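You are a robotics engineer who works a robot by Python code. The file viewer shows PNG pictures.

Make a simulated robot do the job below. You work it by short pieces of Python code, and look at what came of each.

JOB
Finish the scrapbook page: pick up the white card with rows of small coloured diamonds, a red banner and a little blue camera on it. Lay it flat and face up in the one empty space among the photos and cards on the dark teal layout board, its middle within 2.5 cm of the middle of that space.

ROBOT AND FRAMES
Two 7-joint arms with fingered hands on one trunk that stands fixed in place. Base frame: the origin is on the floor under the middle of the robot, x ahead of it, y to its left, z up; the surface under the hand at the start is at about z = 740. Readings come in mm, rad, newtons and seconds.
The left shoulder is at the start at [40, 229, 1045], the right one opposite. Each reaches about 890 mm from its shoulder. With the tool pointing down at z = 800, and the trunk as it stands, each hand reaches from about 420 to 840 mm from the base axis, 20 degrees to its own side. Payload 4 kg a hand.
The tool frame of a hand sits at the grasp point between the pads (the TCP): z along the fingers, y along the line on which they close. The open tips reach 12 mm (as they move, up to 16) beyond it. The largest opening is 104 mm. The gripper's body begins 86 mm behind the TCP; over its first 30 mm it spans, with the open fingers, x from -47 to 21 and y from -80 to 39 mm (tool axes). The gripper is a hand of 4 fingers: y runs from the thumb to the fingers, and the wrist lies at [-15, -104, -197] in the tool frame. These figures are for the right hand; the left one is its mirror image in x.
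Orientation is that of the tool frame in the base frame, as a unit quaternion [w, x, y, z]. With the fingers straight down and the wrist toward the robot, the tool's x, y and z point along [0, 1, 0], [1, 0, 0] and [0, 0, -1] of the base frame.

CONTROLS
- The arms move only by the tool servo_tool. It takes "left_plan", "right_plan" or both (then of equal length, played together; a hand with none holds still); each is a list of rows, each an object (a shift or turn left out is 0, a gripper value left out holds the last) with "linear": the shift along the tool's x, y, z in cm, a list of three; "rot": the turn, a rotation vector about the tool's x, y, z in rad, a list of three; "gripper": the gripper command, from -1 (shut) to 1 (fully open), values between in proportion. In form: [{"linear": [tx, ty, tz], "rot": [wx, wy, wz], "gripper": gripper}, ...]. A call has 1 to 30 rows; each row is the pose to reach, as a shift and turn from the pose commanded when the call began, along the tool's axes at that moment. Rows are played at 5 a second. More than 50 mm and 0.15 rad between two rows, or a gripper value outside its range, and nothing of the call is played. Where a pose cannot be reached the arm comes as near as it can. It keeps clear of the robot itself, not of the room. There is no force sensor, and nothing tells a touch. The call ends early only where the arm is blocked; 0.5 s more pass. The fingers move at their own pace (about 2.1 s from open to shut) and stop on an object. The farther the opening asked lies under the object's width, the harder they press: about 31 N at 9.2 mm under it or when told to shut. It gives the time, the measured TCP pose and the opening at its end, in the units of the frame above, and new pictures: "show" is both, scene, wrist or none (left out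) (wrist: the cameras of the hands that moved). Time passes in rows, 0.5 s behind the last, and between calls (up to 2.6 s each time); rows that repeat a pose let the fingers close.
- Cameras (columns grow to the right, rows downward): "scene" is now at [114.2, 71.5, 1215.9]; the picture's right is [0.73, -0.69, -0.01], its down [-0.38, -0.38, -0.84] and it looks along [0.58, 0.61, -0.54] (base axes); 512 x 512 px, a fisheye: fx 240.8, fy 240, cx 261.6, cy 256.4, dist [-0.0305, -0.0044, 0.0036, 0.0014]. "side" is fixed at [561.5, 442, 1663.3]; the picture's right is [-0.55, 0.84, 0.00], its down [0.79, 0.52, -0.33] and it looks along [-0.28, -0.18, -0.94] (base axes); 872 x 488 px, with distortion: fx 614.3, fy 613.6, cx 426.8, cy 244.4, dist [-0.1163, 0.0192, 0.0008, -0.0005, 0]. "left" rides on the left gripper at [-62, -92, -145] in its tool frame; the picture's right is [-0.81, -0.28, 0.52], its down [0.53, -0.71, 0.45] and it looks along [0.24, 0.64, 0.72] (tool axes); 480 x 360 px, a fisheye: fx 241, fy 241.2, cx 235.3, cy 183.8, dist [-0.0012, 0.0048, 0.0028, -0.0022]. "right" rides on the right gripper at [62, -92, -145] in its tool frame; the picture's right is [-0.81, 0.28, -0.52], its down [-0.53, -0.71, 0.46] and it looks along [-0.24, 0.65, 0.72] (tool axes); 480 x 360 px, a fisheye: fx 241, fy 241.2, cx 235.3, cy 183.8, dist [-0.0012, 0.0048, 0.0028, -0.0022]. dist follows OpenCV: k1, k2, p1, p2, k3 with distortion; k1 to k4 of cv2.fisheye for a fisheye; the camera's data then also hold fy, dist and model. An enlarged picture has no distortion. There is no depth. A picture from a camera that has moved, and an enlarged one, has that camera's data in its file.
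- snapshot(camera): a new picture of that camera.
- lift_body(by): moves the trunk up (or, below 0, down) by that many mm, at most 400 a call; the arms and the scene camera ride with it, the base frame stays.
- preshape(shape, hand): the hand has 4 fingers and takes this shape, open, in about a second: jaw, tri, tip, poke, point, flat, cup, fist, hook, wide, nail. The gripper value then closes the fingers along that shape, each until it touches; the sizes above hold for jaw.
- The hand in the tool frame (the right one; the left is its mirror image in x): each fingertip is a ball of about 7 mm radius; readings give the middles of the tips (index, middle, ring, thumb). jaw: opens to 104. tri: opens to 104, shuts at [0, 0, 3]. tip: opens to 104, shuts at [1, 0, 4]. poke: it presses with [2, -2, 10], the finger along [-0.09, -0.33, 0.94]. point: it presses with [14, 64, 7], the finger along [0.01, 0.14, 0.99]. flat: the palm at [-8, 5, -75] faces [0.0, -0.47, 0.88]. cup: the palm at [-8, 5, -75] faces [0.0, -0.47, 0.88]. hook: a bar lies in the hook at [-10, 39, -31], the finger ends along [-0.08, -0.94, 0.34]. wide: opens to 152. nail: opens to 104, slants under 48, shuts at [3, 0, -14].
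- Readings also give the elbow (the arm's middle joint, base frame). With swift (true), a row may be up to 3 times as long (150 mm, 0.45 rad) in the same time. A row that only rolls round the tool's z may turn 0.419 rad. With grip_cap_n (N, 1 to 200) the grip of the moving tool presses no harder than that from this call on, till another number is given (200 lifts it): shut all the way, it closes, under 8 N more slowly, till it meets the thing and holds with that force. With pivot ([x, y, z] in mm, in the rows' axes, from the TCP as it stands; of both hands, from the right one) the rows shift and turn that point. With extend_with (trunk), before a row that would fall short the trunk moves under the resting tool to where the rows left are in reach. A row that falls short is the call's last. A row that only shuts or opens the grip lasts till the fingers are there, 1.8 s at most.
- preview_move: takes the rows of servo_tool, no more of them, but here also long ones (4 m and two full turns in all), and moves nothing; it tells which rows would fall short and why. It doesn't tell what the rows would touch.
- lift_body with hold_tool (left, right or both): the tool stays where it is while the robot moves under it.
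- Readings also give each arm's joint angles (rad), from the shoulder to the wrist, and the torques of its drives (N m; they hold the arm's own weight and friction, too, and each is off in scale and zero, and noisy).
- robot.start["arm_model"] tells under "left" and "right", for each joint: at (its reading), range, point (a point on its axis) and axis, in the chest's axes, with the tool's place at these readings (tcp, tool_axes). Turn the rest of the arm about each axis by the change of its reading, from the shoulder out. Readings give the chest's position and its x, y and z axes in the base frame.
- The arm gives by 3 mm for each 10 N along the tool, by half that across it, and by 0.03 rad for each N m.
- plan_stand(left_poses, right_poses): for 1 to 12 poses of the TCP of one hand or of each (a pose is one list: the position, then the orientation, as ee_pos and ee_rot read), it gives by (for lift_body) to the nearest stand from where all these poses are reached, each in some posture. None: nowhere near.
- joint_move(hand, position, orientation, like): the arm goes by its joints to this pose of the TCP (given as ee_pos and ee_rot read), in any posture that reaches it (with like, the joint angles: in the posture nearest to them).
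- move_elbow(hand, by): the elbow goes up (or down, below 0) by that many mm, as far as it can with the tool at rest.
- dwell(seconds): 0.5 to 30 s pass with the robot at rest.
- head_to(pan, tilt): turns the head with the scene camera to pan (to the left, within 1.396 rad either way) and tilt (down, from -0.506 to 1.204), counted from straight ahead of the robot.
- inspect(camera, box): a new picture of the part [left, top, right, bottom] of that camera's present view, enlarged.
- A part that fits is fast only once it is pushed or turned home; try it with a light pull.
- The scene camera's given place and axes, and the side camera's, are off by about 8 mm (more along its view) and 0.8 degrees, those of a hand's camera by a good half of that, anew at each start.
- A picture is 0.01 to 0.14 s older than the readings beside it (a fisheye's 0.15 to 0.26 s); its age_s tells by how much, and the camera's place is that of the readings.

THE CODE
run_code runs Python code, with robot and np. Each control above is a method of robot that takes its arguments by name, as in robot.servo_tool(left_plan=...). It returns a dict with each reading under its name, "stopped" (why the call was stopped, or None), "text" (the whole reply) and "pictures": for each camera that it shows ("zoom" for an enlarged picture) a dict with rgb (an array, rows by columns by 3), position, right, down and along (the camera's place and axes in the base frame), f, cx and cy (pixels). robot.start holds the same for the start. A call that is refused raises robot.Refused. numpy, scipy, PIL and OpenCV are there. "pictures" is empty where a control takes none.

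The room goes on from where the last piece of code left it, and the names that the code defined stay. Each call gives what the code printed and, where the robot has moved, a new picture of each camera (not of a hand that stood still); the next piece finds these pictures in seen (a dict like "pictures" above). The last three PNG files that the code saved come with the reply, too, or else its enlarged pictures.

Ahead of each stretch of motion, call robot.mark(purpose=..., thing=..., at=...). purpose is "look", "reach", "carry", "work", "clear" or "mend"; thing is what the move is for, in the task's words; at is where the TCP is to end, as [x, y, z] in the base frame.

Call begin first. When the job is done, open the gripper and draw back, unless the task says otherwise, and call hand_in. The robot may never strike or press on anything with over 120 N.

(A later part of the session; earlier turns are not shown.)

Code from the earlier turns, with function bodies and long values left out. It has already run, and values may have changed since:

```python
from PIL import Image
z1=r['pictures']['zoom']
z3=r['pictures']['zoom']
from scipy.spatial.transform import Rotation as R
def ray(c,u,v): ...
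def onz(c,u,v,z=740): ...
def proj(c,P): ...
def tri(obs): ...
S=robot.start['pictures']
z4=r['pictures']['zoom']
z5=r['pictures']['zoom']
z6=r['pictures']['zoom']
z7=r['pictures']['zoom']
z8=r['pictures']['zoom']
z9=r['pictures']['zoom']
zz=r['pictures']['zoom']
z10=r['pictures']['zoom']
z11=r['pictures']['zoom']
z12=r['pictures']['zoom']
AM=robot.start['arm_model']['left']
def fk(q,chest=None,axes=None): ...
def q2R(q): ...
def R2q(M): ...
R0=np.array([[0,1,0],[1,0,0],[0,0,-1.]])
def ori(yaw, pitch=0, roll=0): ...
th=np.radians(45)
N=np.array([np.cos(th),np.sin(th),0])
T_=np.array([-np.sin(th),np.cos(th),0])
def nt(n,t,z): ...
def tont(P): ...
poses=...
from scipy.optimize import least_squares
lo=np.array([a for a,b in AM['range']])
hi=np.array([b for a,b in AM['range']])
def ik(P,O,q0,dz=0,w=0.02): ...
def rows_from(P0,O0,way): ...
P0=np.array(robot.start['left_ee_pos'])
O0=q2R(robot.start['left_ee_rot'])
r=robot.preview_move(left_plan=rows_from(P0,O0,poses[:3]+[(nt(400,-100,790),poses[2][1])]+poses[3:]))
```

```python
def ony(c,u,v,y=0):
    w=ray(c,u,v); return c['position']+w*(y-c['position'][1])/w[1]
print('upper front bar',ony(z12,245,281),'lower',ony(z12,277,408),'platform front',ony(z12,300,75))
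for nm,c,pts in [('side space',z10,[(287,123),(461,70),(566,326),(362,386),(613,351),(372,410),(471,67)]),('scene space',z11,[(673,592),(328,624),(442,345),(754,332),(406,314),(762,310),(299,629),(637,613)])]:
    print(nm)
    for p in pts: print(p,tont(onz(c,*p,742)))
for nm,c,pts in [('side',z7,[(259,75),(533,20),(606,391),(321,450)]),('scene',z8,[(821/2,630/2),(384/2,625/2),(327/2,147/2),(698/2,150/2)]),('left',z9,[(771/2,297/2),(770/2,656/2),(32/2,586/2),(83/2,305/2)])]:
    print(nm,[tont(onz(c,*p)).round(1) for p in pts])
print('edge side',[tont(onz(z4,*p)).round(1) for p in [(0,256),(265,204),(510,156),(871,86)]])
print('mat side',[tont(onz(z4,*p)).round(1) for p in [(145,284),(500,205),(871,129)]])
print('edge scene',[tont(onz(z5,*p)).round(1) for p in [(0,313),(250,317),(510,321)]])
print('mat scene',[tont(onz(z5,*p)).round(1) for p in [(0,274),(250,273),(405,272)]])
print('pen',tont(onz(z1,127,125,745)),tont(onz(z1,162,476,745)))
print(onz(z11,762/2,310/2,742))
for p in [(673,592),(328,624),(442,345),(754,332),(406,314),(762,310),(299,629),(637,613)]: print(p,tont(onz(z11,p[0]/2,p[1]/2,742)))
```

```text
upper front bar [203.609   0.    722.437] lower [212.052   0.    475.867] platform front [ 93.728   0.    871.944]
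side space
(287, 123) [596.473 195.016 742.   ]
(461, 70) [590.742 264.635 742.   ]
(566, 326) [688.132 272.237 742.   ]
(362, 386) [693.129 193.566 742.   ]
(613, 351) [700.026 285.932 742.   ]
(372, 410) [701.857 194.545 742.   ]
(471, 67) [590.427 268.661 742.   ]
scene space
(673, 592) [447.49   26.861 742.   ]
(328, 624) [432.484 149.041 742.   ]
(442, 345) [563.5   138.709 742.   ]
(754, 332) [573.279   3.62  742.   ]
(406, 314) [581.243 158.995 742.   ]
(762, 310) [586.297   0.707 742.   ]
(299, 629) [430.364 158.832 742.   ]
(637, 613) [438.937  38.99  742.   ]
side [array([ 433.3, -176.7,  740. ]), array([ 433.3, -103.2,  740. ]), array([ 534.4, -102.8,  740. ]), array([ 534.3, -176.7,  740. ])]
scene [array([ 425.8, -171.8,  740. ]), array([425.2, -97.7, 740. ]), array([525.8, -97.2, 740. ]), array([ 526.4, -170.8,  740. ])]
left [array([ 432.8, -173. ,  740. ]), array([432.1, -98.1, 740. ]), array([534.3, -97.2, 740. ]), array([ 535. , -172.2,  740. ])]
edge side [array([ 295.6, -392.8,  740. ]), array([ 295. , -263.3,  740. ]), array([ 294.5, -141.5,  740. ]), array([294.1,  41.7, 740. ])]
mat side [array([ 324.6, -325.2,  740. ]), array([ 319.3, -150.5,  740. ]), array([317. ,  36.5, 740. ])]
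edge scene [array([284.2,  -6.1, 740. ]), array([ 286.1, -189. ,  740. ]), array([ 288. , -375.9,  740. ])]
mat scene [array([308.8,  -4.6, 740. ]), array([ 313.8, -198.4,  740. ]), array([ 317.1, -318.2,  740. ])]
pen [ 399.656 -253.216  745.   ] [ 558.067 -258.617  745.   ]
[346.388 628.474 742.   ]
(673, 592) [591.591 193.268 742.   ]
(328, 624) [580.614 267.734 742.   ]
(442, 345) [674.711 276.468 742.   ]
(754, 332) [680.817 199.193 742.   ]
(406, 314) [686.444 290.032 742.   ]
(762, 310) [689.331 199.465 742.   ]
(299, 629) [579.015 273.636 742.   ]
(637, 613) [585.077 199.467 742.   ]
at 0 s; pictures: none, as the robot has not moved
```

```python
def chain(poses,dz,q=None,steps=8,verbose=True):
    q=np.array(AM['at']) if q is None else q
    ch=np.array(robot.start['chest position'])+[0,0,dz]
    Pp,Op=P0,O0
    for P,O in poses:
        rv=R.from_matrix(O@Op.T).as_rotvec()
        for s in np.linspace(0,1,steps+1)[1:]:
            q,e,pts=ik(Pp+(P-Pp)*s,R.from_rotvec(rv*s).as_matrix()@Op,q,dz)
        cam=P+O@np.array([-62,-92,-145])
        if verbose:print('  ',q.round(2),round(e,1),'elbow',pts[3].round(),'wrist',pts[5].round(),'cam',cam.round())
        Pp,Op=P,O
    return q
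for dz in [120,240]:
    for tt in [-138,-260]:
        print('dz',dz,'t',tt,'reversed')
        chain([(nt(495,-78,762),ori(135,12,0)),(nt(315,tt+60,762),ori(135,12,0)),(nt(274,tt,740),ori(135,0,0)),(nt(615,235,755),ori(139,0,0))],dz)
        print('normal')
        chain([(nt(495,-198,762),ori(-45,12,0)),(nt(315,tt-60,762),ori(-45,12,0)),(nt(268,tt,740),ori(-45,0,15)),(nt(615,235,755),ori(-41,0,15))],dz)
for yaw,roll in [(135,0),(-45,15)]:
  for tt in [-138,-200,-260,-320]:
    ps=[(nt(272,tt,740),ori(yaw,0,roll)),(nt(615,235,755),ori(yaw+4,0,roll))]
    r=robot.plan_stand(left_poses=[list(map(float,p))+R2q(o) for p,o in ps]);print(yaw,tt,r['text'])
```

```text
dz 120 t -138 reversed
   [ 0.29 -0.38  0.22  1.67 -1.33 -1.99  1.69] 8.1 elbow [160. 107. 865.] wrist [463. 171. 930.] cam [534. 254. 885.]
   [-0.33 -0.38 -0.39  2.13 -1.27 -1.99  1.99] 12.2 elbow [-38.  91. 858.] wrist [266.  44. 934.] cam [407. 126. 885.]
   [-0.33 -0.38 -0.47  2.09 -1.   -1.99  2.27] 10.8 elbow [-36.  89. 859.] wrist [262.  17. 937.] cam [400.  75. 885.]
   [ 0.28  0.1   0.85  1.76 -0.84 -1.89  1.25] 0.0 elbow [152. 288. 844.] wrist [338. 521. 952.] cam [379. 587. 900.]
normal
   [ 0.09  0.49 -0.13  1.88  0.95 -1.13 -0.55] 0.0 elbow [ 97. 388. 864.] wrist [399. 322. 933.] cam [361. 251. 885.]
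   [-0.2   0.3  -0.31  2.28  0.5  -1.16 -0.32] 0.0 elbow [ -0. 323. 835.] wrist [272. 195. 933.] cam [234. 124. 885.]
   [-0.41  0.25 -0.5   2.43 -0.06 -1.27 -0.31] 0.0 elbow [-70. 302. 845.] wrist [187. 140. 935.] cam [153.  88. 864.]
   [-0.93  0.88  0.77  1.7   1.71 -0.91 -1.42] 0.0 elbow [-111.  508. 1025.] wrist [166. 642. 950.] cam [135. 588. 879.]
dz 120 t -260 reversed
   [ 0.29 -0.38  0.22  1.67 -1.33 -1.99  1.69] 8.1 elbow [160. 107. 865.] wrist [463. 171. 930.] cam [534. 254. 885.]
   [-0.11 -0.38 -0.48  1.89 -1.09 -1.99  2.2 ] 17.1 elbow [ 31.  88. 850.] wrist [316. -19. 937.] cam [493.  40. 885.]
   [-0.04 -0.38 -0.52  1.8  -0.75 -1.99  2.52] 14.6 elbow [ 53.  87. 851.] wrist [329. -43. 937.] cam [486. -11. 885.]
   [ 0.29  0.09  0.86  1.76 -0.86 -1.87  1.24] 0.0 elbow [156. 285. 845.] wrist [338. 521. 952.] cam [379. 587. 900.]
normal
   [ 0.09  0.49 -0.13  1.88  0.95 -1.13 -0.55] 0.0 elbow [ 97. 388. 864.] wrist [399. 322. 933.] cam [361. 251. 885.]
   [ 0.09  0.11 -0.46  1.98  0.37 -1.18 -0.26] 0.0 elbow [ 97. 252. 825.] wrist [358. 108. 933.] cam [320.  38. 885.]
   [-0.05  0.09 -0.67  2.13 -0.11 -1.36 -0.2 ] 0.0 elbow [ 46. 242. 820.] wrist [274.  54. 935.] cam [239.   2. 864.]
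   [-0.85  0.83  0.78  1.7   1.64 -0.99 -1.41] 0.0 elbow [-111.  497. 1005.] wrist [166. 642. 950.] cam [135. 588. 879.]
dz 240 t -138 reversed
   [ 0.36 -0.27  0.27  1.2  -1.06 -1.99  2.07] 0.0 elbow [185. 147. 983.] wrist [496. 183. 933.] cam [534. 254. 885.]
   [-0.18 -0.38 -0.16  1.71 -1.03 -1.99  2.24] 6.6 elbow [ 10.  97. 967.] wrist [323.  55. 942.] cam [407. 126. 885.]
   [-0.14 -0.38 -0.25  1.62 -0.79 -1.99  2.46] 3.8 elbow [ 23.  94. 967.] wrist [329.  16. 941.] cam [400.  75. 885.]
   [ 0.05  0.26  0.6   1.45 -0.45 -1.78  1.73] 0.0 elbow [ 81. 336. 959.] wrist [338. 521. 952.] cam [379. 587. 900.]
normal
   [ 0.06  0.41 -0.18  1.56  1.01 -0.89 -0.85] 0.0 elbow [ 87. 360. 969.] wrist [399. 322. 933.] cam [361. 251. 885.]
   [-0.29  0.21 -0.27  1.94  0.57 -0.86 -0.62] 0.0 elbow [-29. 293. 952.] wrist [272. 195. 933.] cam [234. 124. 885.]
   [-0.53  0.06 -0.33  2.06  0.01 -0.86 -0.6 ] 0.0 elbow [-111.  241.  974.] wrist [187. 140. 935.] cam [153.  88. 864.]
   [-0.67  0.86  0.4   1.39  1.81 -0.76 -1.7 ] 0.0 elbow [ -74.  499. 1099.] wrist [166. 642. 950.] cam [135. 588. 879.]
dz 240 t -260 reversed
   [ 0.36 -0.27  0.27  1.2  -1.06 -1.99  2.07] 0.0 elbow [185. 147. 983.] wrist [496. 183. 933.] cam [534. 254. 885.]
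   [ 0.07 -0.38 -0.29  1.41 -0.82 -1.99  2.48] 12.0 elbow [ 89.  93. 971.] wrist [385. -17. 949.] cam [493.  40. 885.]
   [ 0.24 -0.38 -0.38  1.15 -0.47 -1.99  2.79] 8.2 elbow [140.  91. 985.] wrist [414. -63. 941.] cam [486. -11. 885.]
   [ 0.06  0.25  0.62  1.45 -0.48 -1.77  1.7 ] 0.0 elbow [ 85. 330. 958.] wrist [338. 521. 952.] cam [379. 587. 900.]
normal
   [ 0.06  0.41 -0.18  1.56  1.01 -0.89 -0.85] 0.0 elbow [ 87. 360. 969.] wrist [399. 322. 933.] cam [361. 251. 885.]
   [-0.01  0.02 -0.37  1.66  0.42 -0.87 -0.55] 0.0 elbow [ 63. 224. 940.] wrist [358. 108. 933.] cam [320.  38. 885.]
   [-0.23 -0.08 -0.46  1.8  -0.15 -0.94 -0.46] 0.0 elbow [-13. 188. 946.] wrist [274.  54. 935.] cam [239.   2. 864.]
   [-0.66  0.85  0.41  1.39  1.78 -0.78 -1.7 ] 0.0 elbow [ -74.  495. 1095.] wrist [166. 642. 950.] cam [135. 588. 879.]
135 -138 by: 0.0
135 -200 by: 0.0
135 -260 by: 0.0
135 -320 by: 100.0
-45 -138 by: 100.0
-45 -200 by: 100.0
-45 -260 by: 0.0
-45 -320 by: 0.0
at 0 s; pictures: scene, side
```

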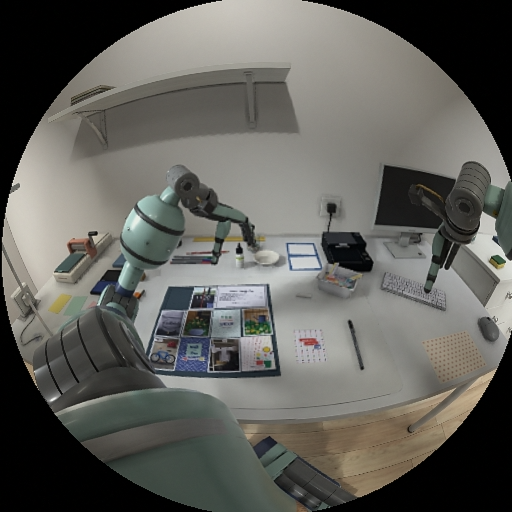

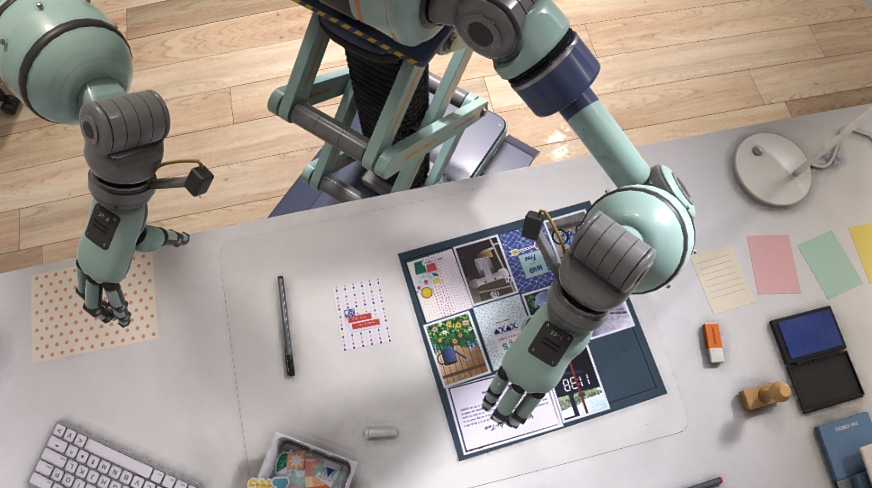

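```python
def thumb_pose(Pt,O,tip=np.array([0,-59.5,2.3])):
    return np.array(Pt)-O@tip
O1=ori(-45,15,0)
Ph=thumb_pose(nt(497,-136,772),O1)
robot.mark(purpose='reach',thing='white card',at=[float(x) for x in thumb_pose(nt(497,-136,746),O1)])
r=robot.lift_body(by=110,hold_tool='left');print(r['text']);last=r
P0=np.array(r['left_ee_pos']);O0=q2R(r['left_ee_rot'])
O2=ori(-60,15,0)
poses=[(Ph,O1),(thumb_pose(nt(497,-136,746),O1),O1),(thumb_pose(nt(320,-185,746),O2),O2),(nt(262,-195,765),ori(-60,0,8)),(nt(262,-195,738),ori(-60,0,8)),(nt(262,-195,738),ori(-45,0,20)),(nt(400,-100,790),ori(-45,0,8)),(nt(600,235,755),ori(-41,0,8))]
r=robot.preview_move(left_plan=rows_from(P0,O0,poses));print(r['text']);print([k for k in r])
```

```text
time: 2.3
left_ee_pos: [407.2, 474.5, 917.5]
left_ee_rot: [-0.002, 0.706, 0.709, 0.0]
left_width: 103.6
left_shape: jaw
left_fingertips: [[-5.6, 58.3, 2.8], [10.7, 59.0, 4.8], [27.9, 59.9, -0.3], [0.1, -59.0, 2.5]]
left_joint angles: [-0.11, 0.792, 0.614, 2.173, 0.958, -1.637, 0.07]
left_joint torques: [6.09, 13.47, 5.56, 3.73, 0.06, 0.56, -0.06]
left_elbow: [36.4, 487.6, 924.2]
right_ee_pos: [567.7, 53.8, 1087.5]
right_ee_rot: [0.001, 0.707, 0.708, -0.001]
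right_width: 103.7
right_shape: jaw
right_fingertips: [[6.5, 57.7, 2.8], [-10.8, 59.4, 3.6], [-27.9, 58.3, 0.2], [0.7, -59.1, 1.9]]
right_joint angles: [1.929, 0.194, -1.613, 1.59, -1.869, 1.478, -1.726]
right_joint torques: [19.38, 2.57, 8.46, -1.24, -0.52, -0.28, -0.28]
right_elbow: [362.3, -264.6, 1273.8]
trunk travel left (down, up): [-360.0, 147.0]
chest position: [17.0, 0.0, 1153.7]
chest axes: [[0.9999, 0.0003, -0.0134], [-0.0003, 1.0, 0.0001], [0.0134, -0.0001, 0.9999]]
head pan, tilt: [0.812, 0.559]
every row is in reach
left fingertips at the last pose, as now bent (base frame): [[298.0, 549.0, 752.0], [309.0, 561.0, 754.0], [321.0, 573.0, 760.0], [213.0, 630.0, 754.0]]
['stopped', 'text', 'every row is in reach', 'left fingertips at the last pose, as now bent (base frame)', 'pictures']
at 2 s; pictures: scene, right, side
```

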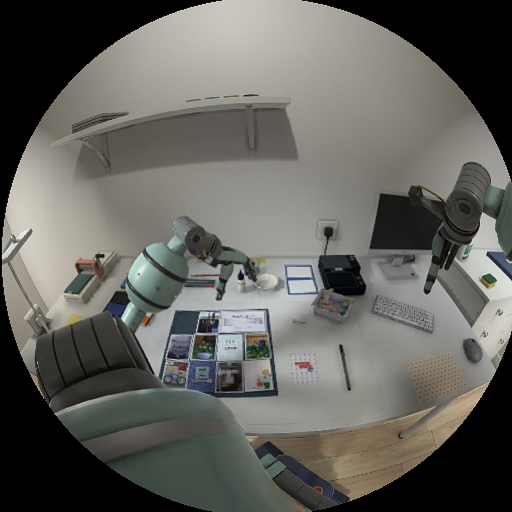

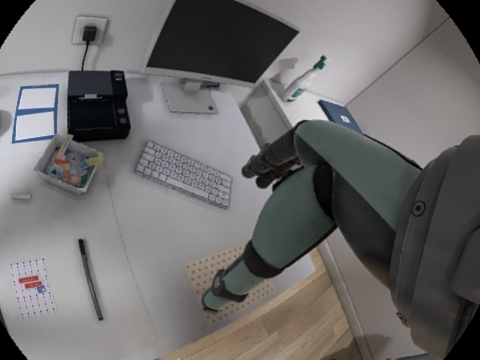

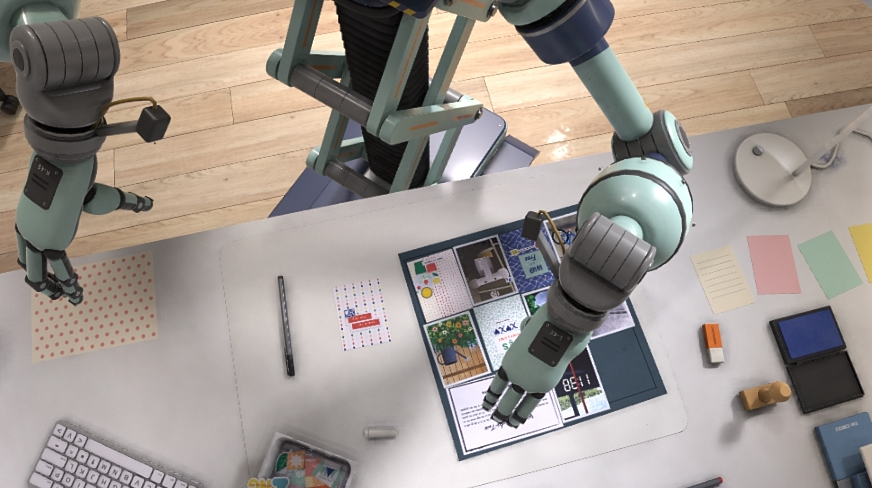

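```python
LV=[]  # left camera views with the tool pose
def keep(r,c): LV.append(dict(c=c,P=np.array(r['left_ee_pos']),O=q2R(r['left_ee_rot'])))
keep(robot.start,S['left']);keep(robot.start,z9);keep(robot.start,z6)
za=robot.inspect(camera='left',box=[250,190,480,360])['pictures']['zoom'];keep(last,za)
zs=robot.inspect(camera='scene',box=[150,280,370,440])['pictures']['zoom']
zr=robot.inspect(camera='right',box=[0,220,130,340])['pictures']['zoom']
cmdP=np.array(last['left_ee_pos']);cmdO=q2R(last['left_ee_rot'])
from scipy.interpolate import PchipInterpolator
def ease(n):
    s=np.arange(1,n+1)/n; return s*s*(3-2*s)*0.7+0.3*s
def path(keys,n):
    # keys: list of (P,O); smooth curve from the commanded pose through the keys
    Ps=[cmdP]+[np.array(k[0],float) for k in keys];Rv=[np.zeros(3)]+[R.from_matrix(cmdO.T@k[1]).as_rotvec() for k in keys]
    d=np.r_[0,np.cumsum([max(np.linalg.norm(Ps[i+1]-Ps[i]),300*np.linalg.norm(Rv[i+1]-Rv[i]),1e-3) for i in range(len(keys))])];d/=d[-1]
    f=PchipInterpolator(d,np.c_[np.array(Ps),np.array(Rv)])
    return [[v[:3],cmdO@R.from_rotvec(v[3:]).as_matrix(),None] for v in f(ease(n))]
def play(way,show='none',**kw):
    global cmdP,cmdO,last
    r=robot.servo_tool(left_plan=rows_from(cmdP,cmdO,way),show=show,**kw)
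    cmdP,cmdO=np.array(way[-1][0]),way[-1][1];last=r
    report(r);return r
def report(r):
    P=np.array(r['left_ee_pos']);O=q2R(r['left_ee_rot'])
    print('stopped',r['stopped'],'t',r['time'],'P',P,'nt',tont(P).round(1),'err',(P-cmdP).round(1),'roterr',R.from_matrix(O@cmdO.T).as_rotvec(),'w',r['left_width'])
    print(' tips',r['left_fingertips']);print(' tips nt',[list(map(float,tont(P+O@np.array(t)).round(1))) for t in r['left_fingertips']])
    print(' q',r['left_joint angles'],'tq',r['left_joint torques'],'elbow',r['left_elbow'],'chest',r['chest position'])
way=path([(Ph,O1)],11)
r=play(way);print(r['text'][:200])
```

```text
stopped None t 5.7 P [486.7 215.  791.4] nt [ 496.2 -192.1  791.4] err [-1.1 -0.   1.8] roterr [-0.003 -0.001  0.001] w 103.6
 tips [[-5.6, 58.3, 2.8], [10.7, 59.0, 4.8], [27.9, 59.9, -0.3], [0.1, -59.0, 2.5]]
 tips nt [[490.6, -249.1, 803.9], [506.9, -250.3, 802.2], [524.1, -249.8, 807.3], [496.2, -135.8, 773.6]]
 q [0.049, 0.522, -0.044, 2.023, 1.004, -1.164, -0.51] tq [8.12, 6.52, 3.9, 6.0, 0.34, 0.8, -0.1] elbow [87.3, 401.3, 855.3] chest [17.1, 0.1, 1154.1]
time: 5.7
left_ee_pos: [486.7, 215.0, 791.4]
left_ee_rot: [0.122, 0.916, 0.38, 0.05]
left_width: 103.6
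left_shape: jaw
left_fingertips: [[-5.6, 58.3, 2.8], [10.7, 59.0, 4.8], [27.9, 59.9, -0.3], [0.1,
at 6 s; pictures: scene, left, side, 032_zoom.png, 033_zoom.png, 034_zoom.png
```

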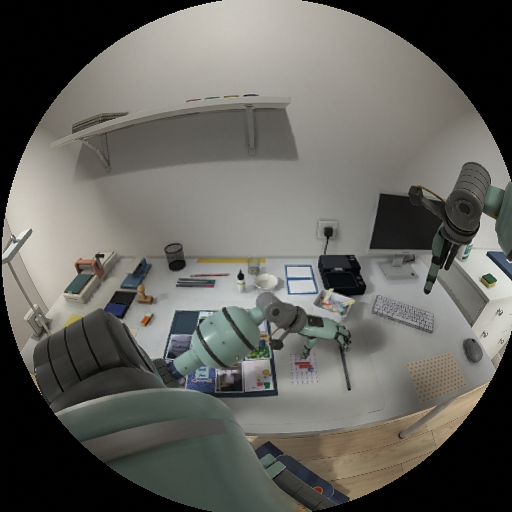

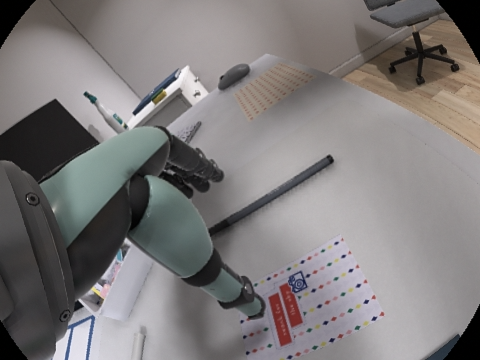

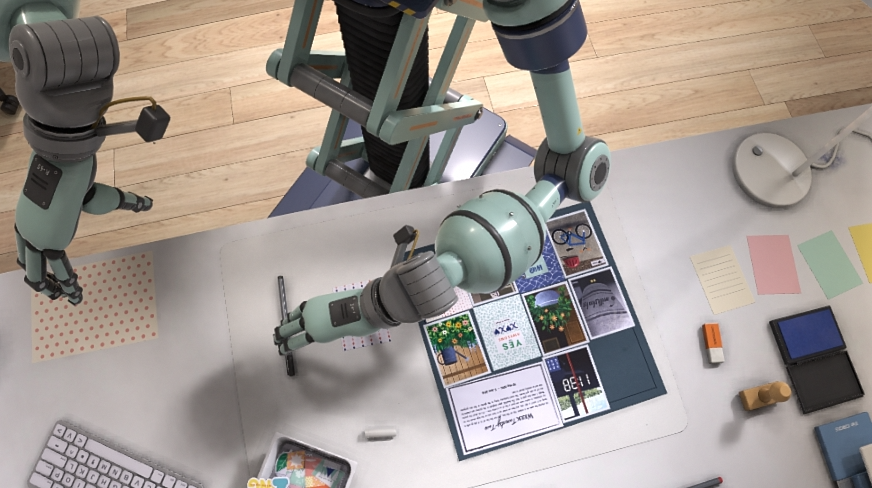

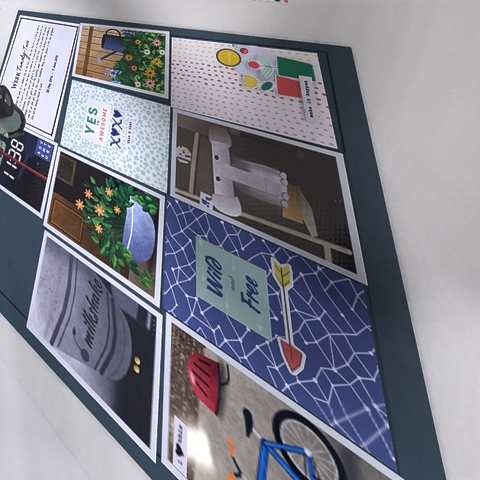

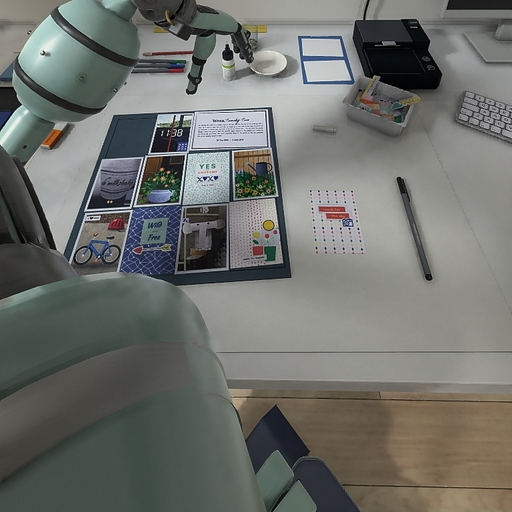

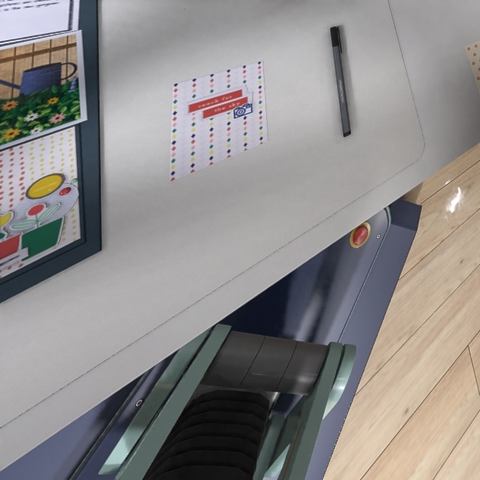

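```python
keep(last,seen['left']);h1=seen['left'];s1=seen
zb=robot.inspect(camera='left',box=[230,215,400,360])['pictures']['zoom'];keep(last,zb);Image.fromarray(zb['rgb']).resize((960,960),Image.LANCZOS).save('a.png')
zc=robot.inspect(camera='scene',box=[280,320,360,400])['pictures']['zoom'];Image.fromarray(zc['rgb']).resize((1024,1024),Image.LANCZOS).save('b.png')
zd=robot.inspect(camera='left',box=[150,125,290,330])['pictures']['zoom'];keep(last,zd)
im=Image.fromarray(zd['rgb']).resize((960,960),Image.LANCZOS)
from PIL import ImageDraw
def draw_tips(im,c,r,sc):
    d=ImageDraw.Draw(im);P=np.array(r['left_ee_pos']);O=q2R(r['left_ee_rot'])
    for t in r['left_fingertips']:
        X=P+O@np.array(t);u,v=proj(c,X)*sc;rad=7*c['f']/((X-c['position'])@c['along'])*sc
        d.ellipse([u-rad,v-rad,u+rad,v+rad],outline=(255,0,0));d.point([u,v],fill=(255,0,0))
draw_tips(im,zd,last,2);im.save('c.png')
for p in [(342,236),(384,314)]: print(tont(onz(h1,*p)))
```

```text
[ 430.78  -174.052  740.   ]
[ 430.675 -101.686  740.   ]
at 6 s; pictures: a.png, b.png, c.png
```

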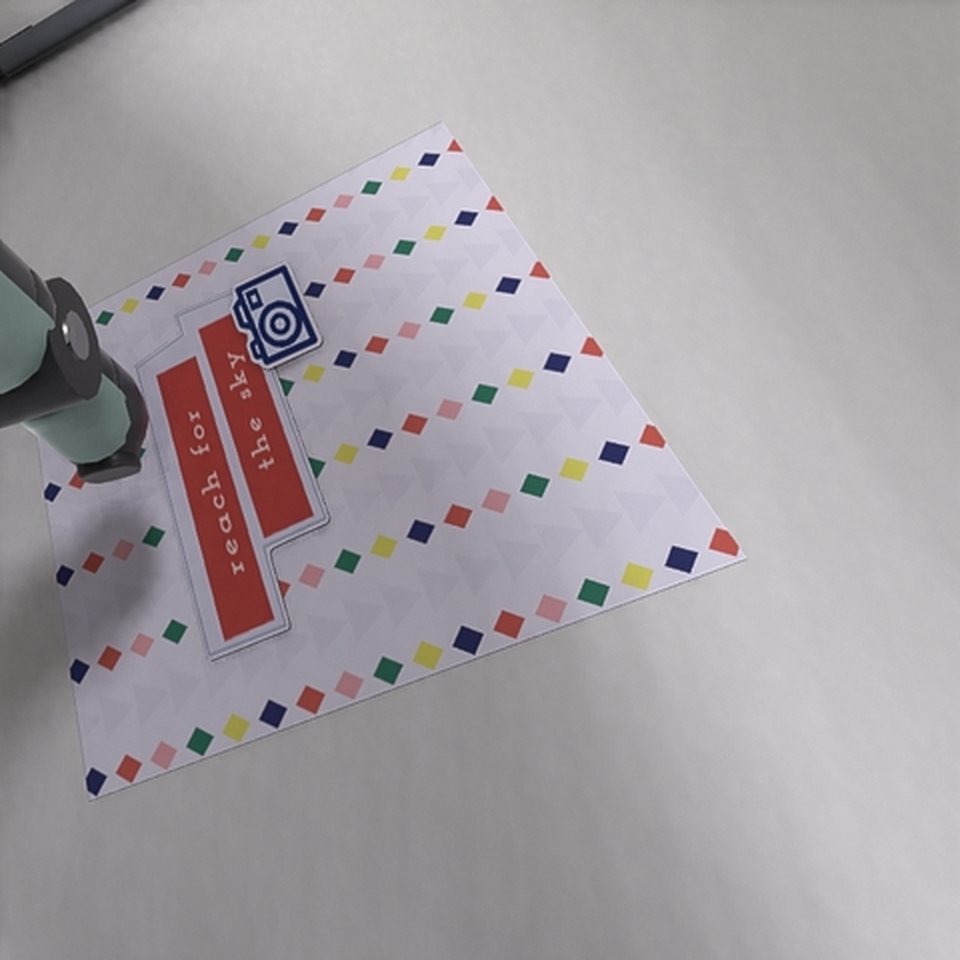

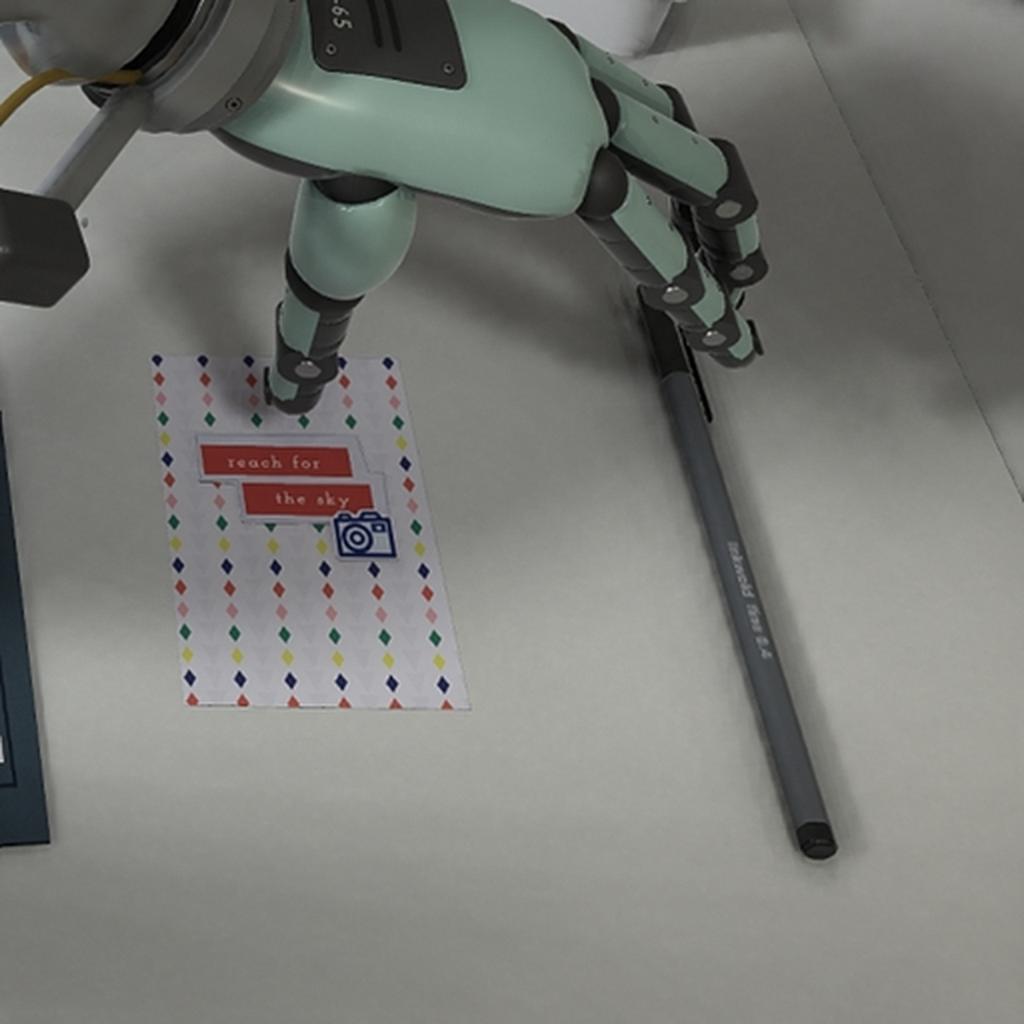

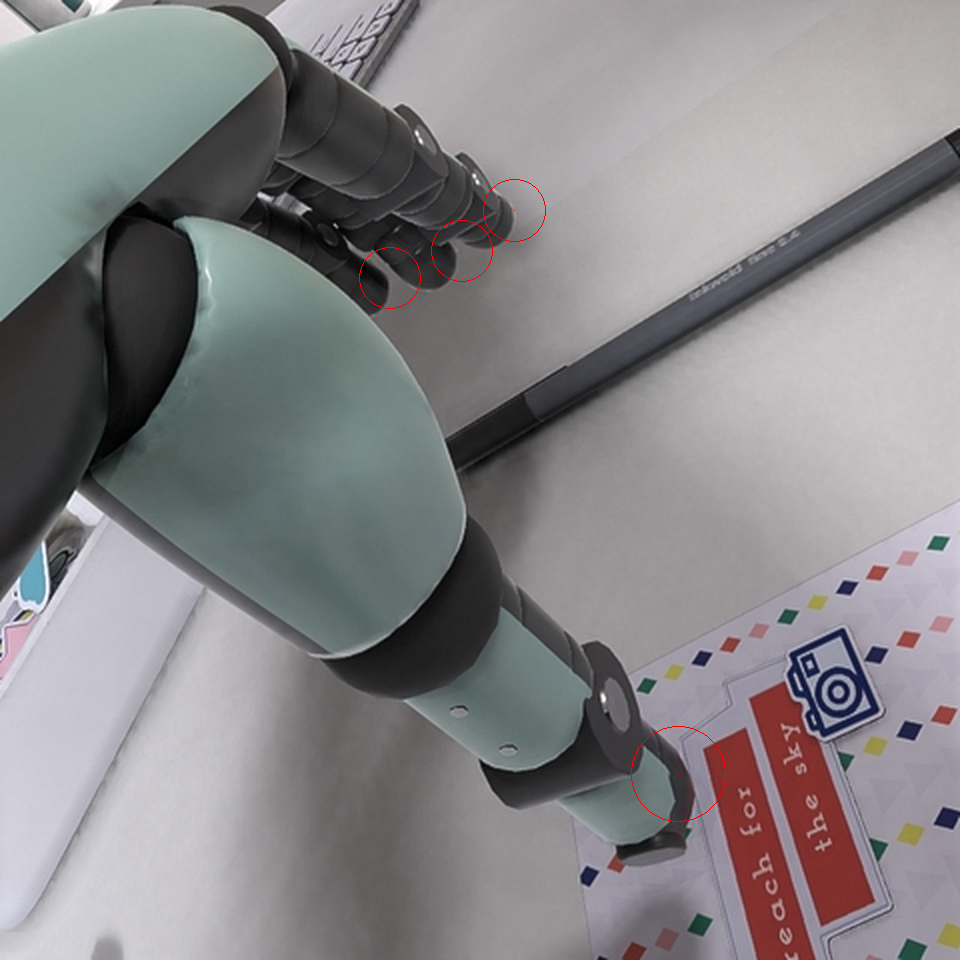

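```python
def corr(c,x):
    d=dict(c);M=np.array([c['right'],c['down'],c['along']]).T
    u,s,vt=np.linalg.svd(M);M=u@vt
    d['position']=c['position']+M@x[:3];M2=M@R.from_rotvec(x[3:]).as_matrix()
    d['right'],d['down'],d['along']=M2.T;return d
h=lambda u,v:((u+.5)/2-.5,(v+.5)/2-.5)
OBS=[]
def add(cam,c,d,half=False,sig=1.0):
    for k,p in d.items(): OBS.append((cam,c,k,h(*p) if half else p,sig))
add('side',z7,dict(A=(259,75),B=(533,20),C=(606,391),D=(321,450)),sig=1.5)
add('scene',z8,dict(A=(821,630),B=(384,625),C=(327,147),D=(698,150)),True)
add('left',z9,dict(A=(771,297),B=(770,656),C=(32,586),D=(83,305)),True)
add('left',zb,dict(A=(441,121),B=(747,559),C=(90,800)),True)
add('scene',zc,dict(A=(471,710),B=(186,706),C=(152,355),D=(398,358)),True,1.5)
add('right',zr,dict(A=(268,150),B=(167,183),C=(171,84),D=(262,61)),sig=1.5)
add('side',z10,dict(bFL=(613,351),p1=(372,410),m1=(471,67)),sig=1.5)
add('scene',z11,dict(bFL=(406,314),p1=(762,310),m1=(299,629),p2=(673,592),m2=(637,613)),True,1.5)
add('left',za,dict(m1=(27,329),p2=(43,218),m2=(46,229),bNR=(351,47)),sig=1.5)
add('side',z1,dict(bNR=(534,47)));add('scene',z3,dict(bNR=(353,258)));add('left',z6,dict(bNR=(431,401)));add('scene',zc,dict(bNR=(50,842)),True,1.5)
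add('scene',zs,dict(bFL=(113,115),bNR=(291,277)))
FIX={}
def tipsW(r): 
    P=np.array(r['left_ee_pos']);O=q2R(r['left_ee_rot']);return [P+O@np.array(t) for t in r['left_fingertips']]
for k,X in zip(['i1','mi1','r1','t1'],tipsW(last)):FIX[k]=X
add('left',zd,dict(i1=(483,218),mi1=(424,258),r1=(358,284),t1=(646,791)),True,1.5)
add('scene',zc,dict(t1=(296,389),i1=(733,344)),True,2)
cams=['side','scene','left','right']
def BA(zoff=lambda k:0 if k in 'ABCD' else 2):
    names=sorted({o[2] for o in OBS}-set(FIX))
    x0=[0.]*24+[740.]
    for k in names:
        o=[o for o in OBS if o[2]==k][0];x0+=list(onz(o[1],*o[3])[:2])
    def f(x):
        res=[]
        for cam,c,k,p,sig in OBS:
            i=cams.index(cam)
            X=FIX[k] if k in FIX else np.r_[x[25+2*names.index(k):27+2*names.index(k)],x[24]+zoff(k)]
            res+=list((proj(corr(c,x[6*i:6*i+6]),X)-np.array(p))/sig)
        for i in range(4):
            s=1 if i<2 else .55
            res+=list(x[6*i:6*i+3]/(6*s))+list(x[6*i+3:6*i+6]/(0.01*s))
        res.append((x[24]-740)/8)
        return np.array(res)
    s=least_squares(f,np.array(x0),x_scale='jac');x=s.x
    cov=np.linalg.inv(s.jac.T@s.jac)
    print('z',x[24],'+-',cov[24,24]**.5,'rms',np.sqrt(np.mean(s.fun**2)),'max',abs(s.fun).max())
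    CX={cam:x[6*i:6*i+6] for i,cam in enumerate(cams)}
    for cam in cams:print(cam,CX[cam])
    PT={k:np.r_[x[25+2*j:27+2*j],x[24]+zoff(k)] for j,k in enumerate(names)}
    for k in names:print(k,tont(PT[k]).round(1))
    return CX,PT,x[24]
CX,PT,ZT=BA()
print('edge side',[tont(onz(corr(z4,CX['side']),*p,ZT-1)).round(1) for p in [(0,256),(265,204),(510,156),(871,86)]])
print('edge scene',[tont(onz(corr(z5,CX['scene']),*p,ZT-1)).round(1) for p in [(0,313),(250,317),(510,321)]])
print('bar',tri([(corr(s1['side'],CX['side']),327,92),(corr(zr,CX['right']),258,360)]))
```

```text
z 742.166135719411 +- 1.0476345613985378 rms 0.7489609946136238 max 4.342364702585296
side [ 2.599 -0.005  0.865  0.009 -0.001 -0.001]
scene [ 1.171  1.62  -1.292  0.007  0.003  0.004]
left [ 3.75  -1.336  1.23   0.001  0.015  0.002]
right [-1.427 -0.375  3.204  0.005 -0.001 -0.004]
A [ 425.7 -173.4  742.2]
B [425.7 -99.4 742.2]
C [526.9 -99.3 742.2]
D [ 527.  -173.   742.2]
bFL [691.8 288.6 744.2]
bNR [391.9 -62.5 744.2]
m1 [582.4 271.6 744.2]
m2 [588.2 196.8 744.2]
p1 [693.8 197.4 744.2]
p2 [594.4 190.5 744.2]
edge side [array([ 287.5, -389.8,  741.2]), array([ 286.7, -260.3,  741.2]), array([ 286. , -138.3,  741.2]), array([285.3,  45.2, 741.2])]
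edge scene [array([285.5,  -7.3, 741.2]), array([ 286.3, -189.8,  741.2]), array([ 287.3, -376.1,  741.2])]
bar (array([318.343,  93.871, 991.769]), [59.5, 59.5])
at 6 s; pictures: none, as the robot has not moved
```

```python
print('bar',ony(corr(s1['side'],CX['side']),327,92),ony(corr(zr,CX['right']),258,360))
way=path([(thumb_pose(nt(497,-136,747),O1),O1)],5)
r=play(way)
ze=robot.inspect(camera='left',box=[150,125,290,330])['pictures']['zoom']
zf=robot.inspect(camera='scene',box=[280,330,340,390])['pictures']['zoom'];Image.fromarray(zf['rgb']).resize((1024,1024),Image.LANCZOS).save('b.png')
im=Image.fromarray(ze['rgb']).resize((960,960),Image.LANCZOS);draw_tips(im,corr(ze,CX['left']),last,2);im.save('c.png')
```

```text
bar [176.124   0.    822.378] [ 93.121   0.    279.27 ]
stopped None t 7.0 P [485.9 216.7 767. ] nt [ 496.8 -190.4  767. ] err [-1.9  1.7  2.4] roterr [-0.003 -0.001  0.001] w 103.6
 tips [[-5.6, 58.3, 2.8], [10.7, 59.0, 4.8], [27.9, 59.9, -0.3], [0.1, -59.0, 2.5]]
 tips nt [[491.3, -247.4, 779.5], [507.6, -248.5, 777.8], [524.8, -248.1, 782.9], [496.8, -134.1, 749.2]]
 q [0.021, 0.511, -0.058, 1.974, 1.005, -1.11, -0.564] tq [7.96, 6.25, 4.07, 6.08, 0.37, 0.75, -0.1] elbow [77.9, 396.4, 852.7] chest [17.1, 0.1, 1154.1]
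at 7 s; pictures: scene, left, side, b.png, c.png
```

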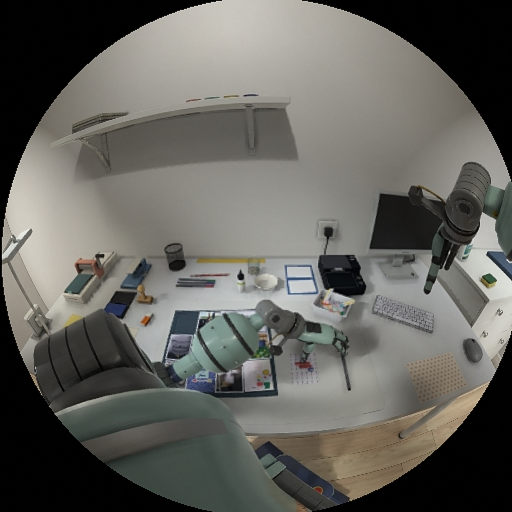

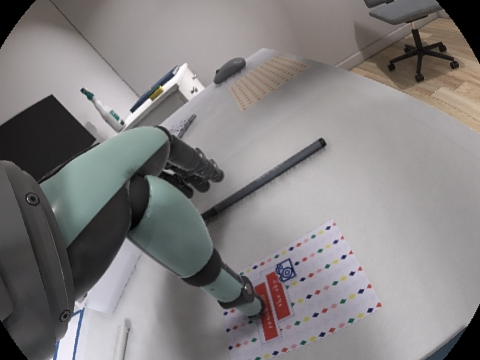

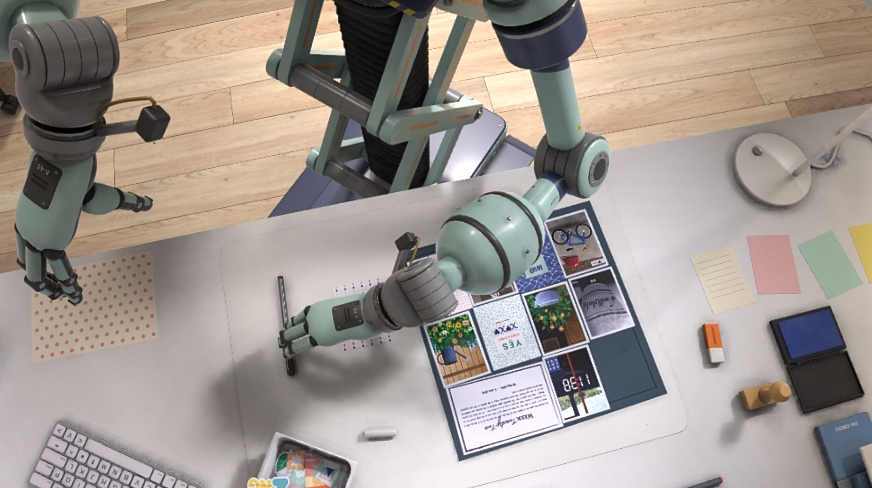

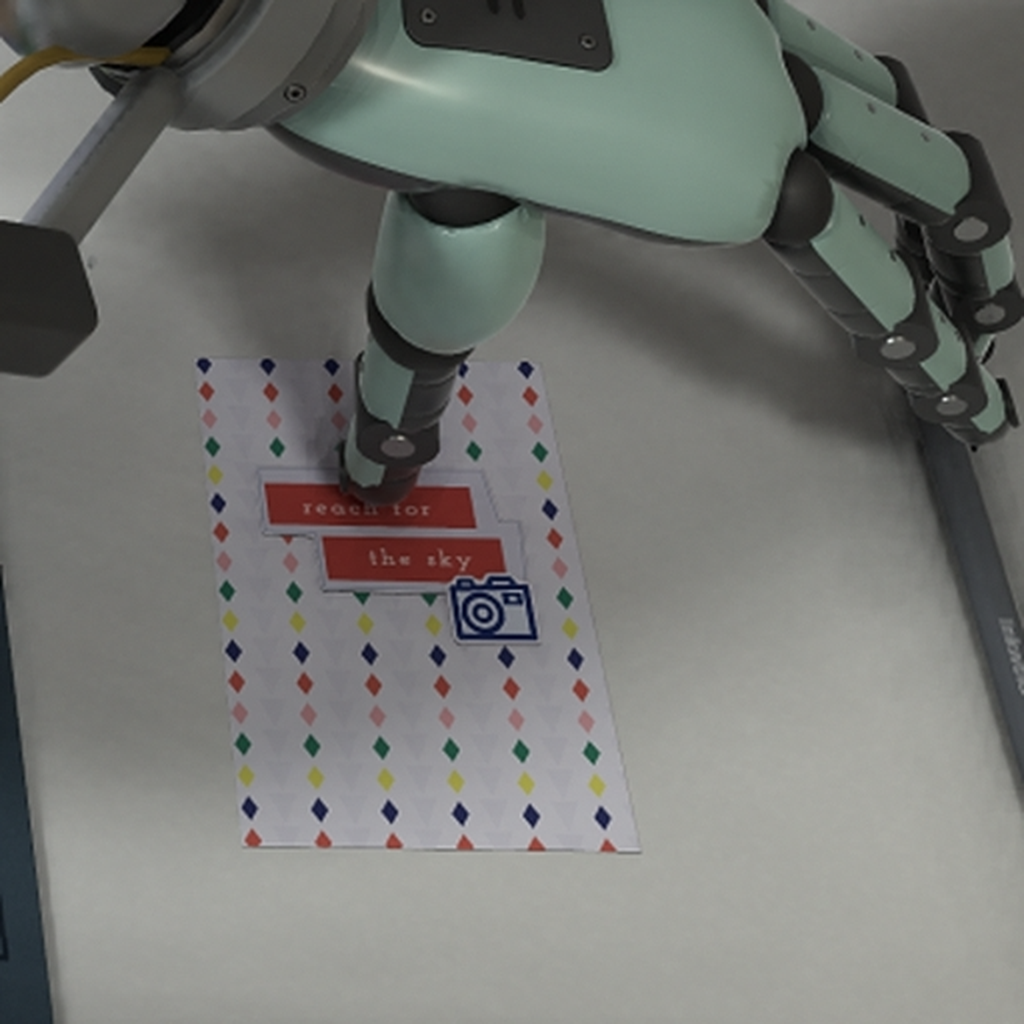

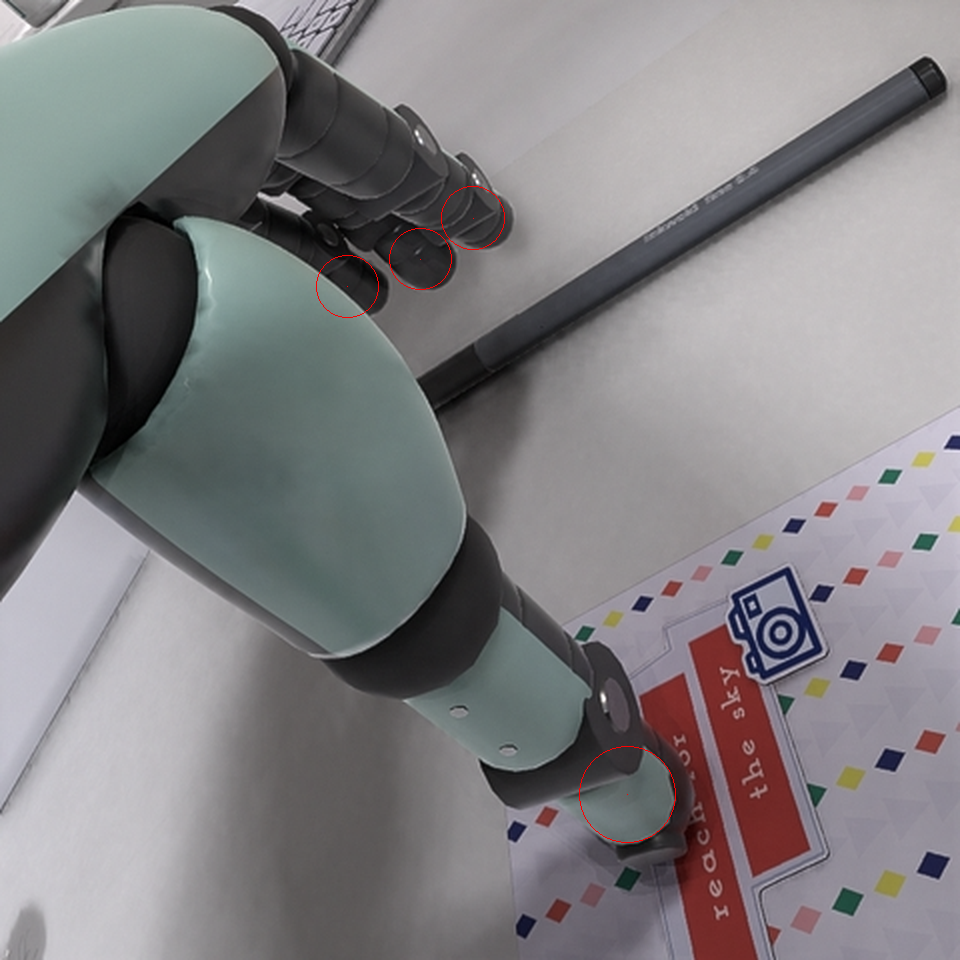

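```python
def tq_model(r):
    return np.array(r['left_joint torques'])
way=path([(thumb_pose(nt(497,-136,743.5),O1),O1)],2)
r=play(way)
zg=robot.inspect(camera='left',box=[150,125,290,330])['pictures']['zoom']
im=Image.fromarray(zg['rgb']).resize((960,960),Image.LANCZOS);draw_tips(im,corr(zg,CX['left']),last,2);im.save('c.png')
# torque change that 1 N upward at the thumb would give
q=np.array(r['left_joint angles'])
J=np.array([(fk(q+np.eye(7)[i]*1e-4)[0]-fk(q)[0])/1e-4 for i in range(7)])/1000
print('per N up',-J[:,2])
```

```text
stopped None t 7.8 P [486.2 215.9 764.7] nt [ 496.5 -191.1  764.7] err [-1.6  0.9  3.6] roterr [0.    0.002 0.001] w 103.6
 tips [[-5.6, 58.3, 2.8], [10.7, 59.0, 4.8], [27.9, 59.9, -0.3], [0.1, -59.0, 2.5]]
 tips nt [[490.9, -248.2, 777.0], [507.2, -249.4, 775.2], [524.4, -248.9, 780.3], [496.5, -134.8, 747.1]]
 q [0.023, 0.511, -0.061, 1.97, 1.0, -1.11, -0.562] tq [6.81, 7.08, 3.07, 4.86, 0.01, 0.16, -0.15] elbow [77.9, 396.4, 852.7] chest [16.8, -0.2, 1154.2]
per N up [-0.436  0.013 -0.214 -0.356 -0.084 -0.126 -0.012]
at 8 s; pictures: scene, side, c.png
```

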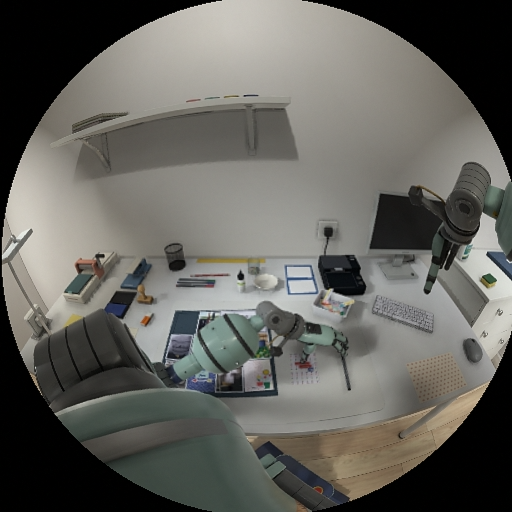

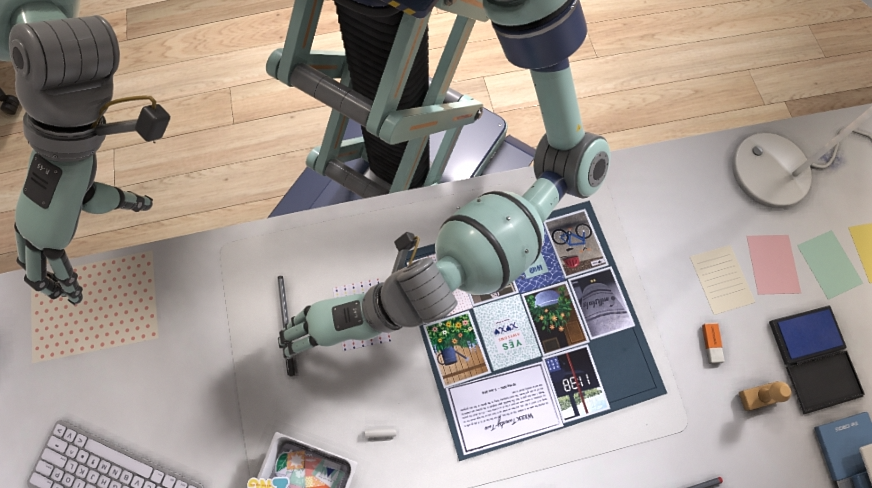

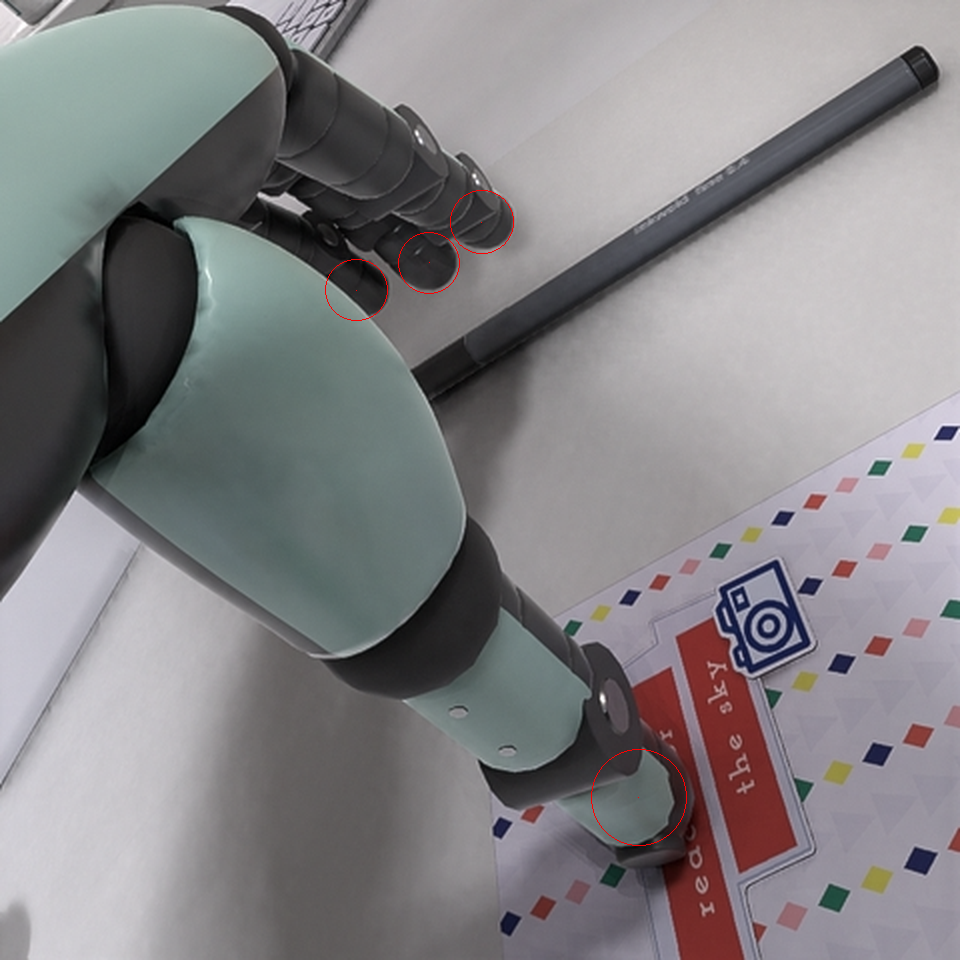

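```python
robot.mark(purpose='work',thing='white card: slide it over the table edge',at=[float(x) for x in thumb_pose(nt(315,-222,747),O2)])
tip0=np.array([0,-59.5,2.3])
def thumb_way(pts,n):
    # pts: (n,t,z,yaw) of the thumb tip
    a=np.array(pts,float);d=np.r_[0,np.cumsum(np.linalg.norm(np.diff(a[:,:2],axis=0),axis=1))];d/=d[-1]
    f=PchipInterpolator(d,a);out=[]
    for v in f(ease(n)):
        O=ori(v[3],15,0);out.append([thumb_pose(nt(*v[:3]),O),O,None])
    return out
way=thumb_way([(497,-136,742.5,-45),(440,-146,742.3,-53),(385,-168,742.3,-60)],10)
r=play(way)
rr=robot.inspect(camera='left',box=[200,190,420,360]);print([k for k in rr]);zh=rr['pictures']['zoom']
Image.fromarray(zh['rgb']).resize((960,960),Image.LANCZOS).save('a.png')
```

```text
stopped None t 10.3 P [420.2 106.7 763.9] nt [ 372.6 -221.7  763.9] err [0.7 2.5 4. ] roterr [0.014 0.003 0.001] w 103.7
 tips [[-5.6, 58.3, 2.8], [10.7, 59.0, 4.8], [27.9, 59.9, -0.3], [0.1, -61.2, 1.4]]
 tips nt [[352.3, -275.5, 775.5], [367.8, -280.8, 773.8], [384.5, -284.9, 779.0], [388.0, -164.7, 747.5]]
 q [0.003, 0.45, -0.264, 2.122, 0.935, -1.178, -0.576] tq [5.38, 2.98, 1.01, 4.63, 0.76, 0.33, 0.05] elbow [67.1, 371.8, 840.6] chest [16.6, 0.2, 1153.9]
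['stopped', 'text', '1.37 times; it has an f, cx and cy of its own', 'pictures']
at 10 s; pictures: scene, left, side, a.png
```

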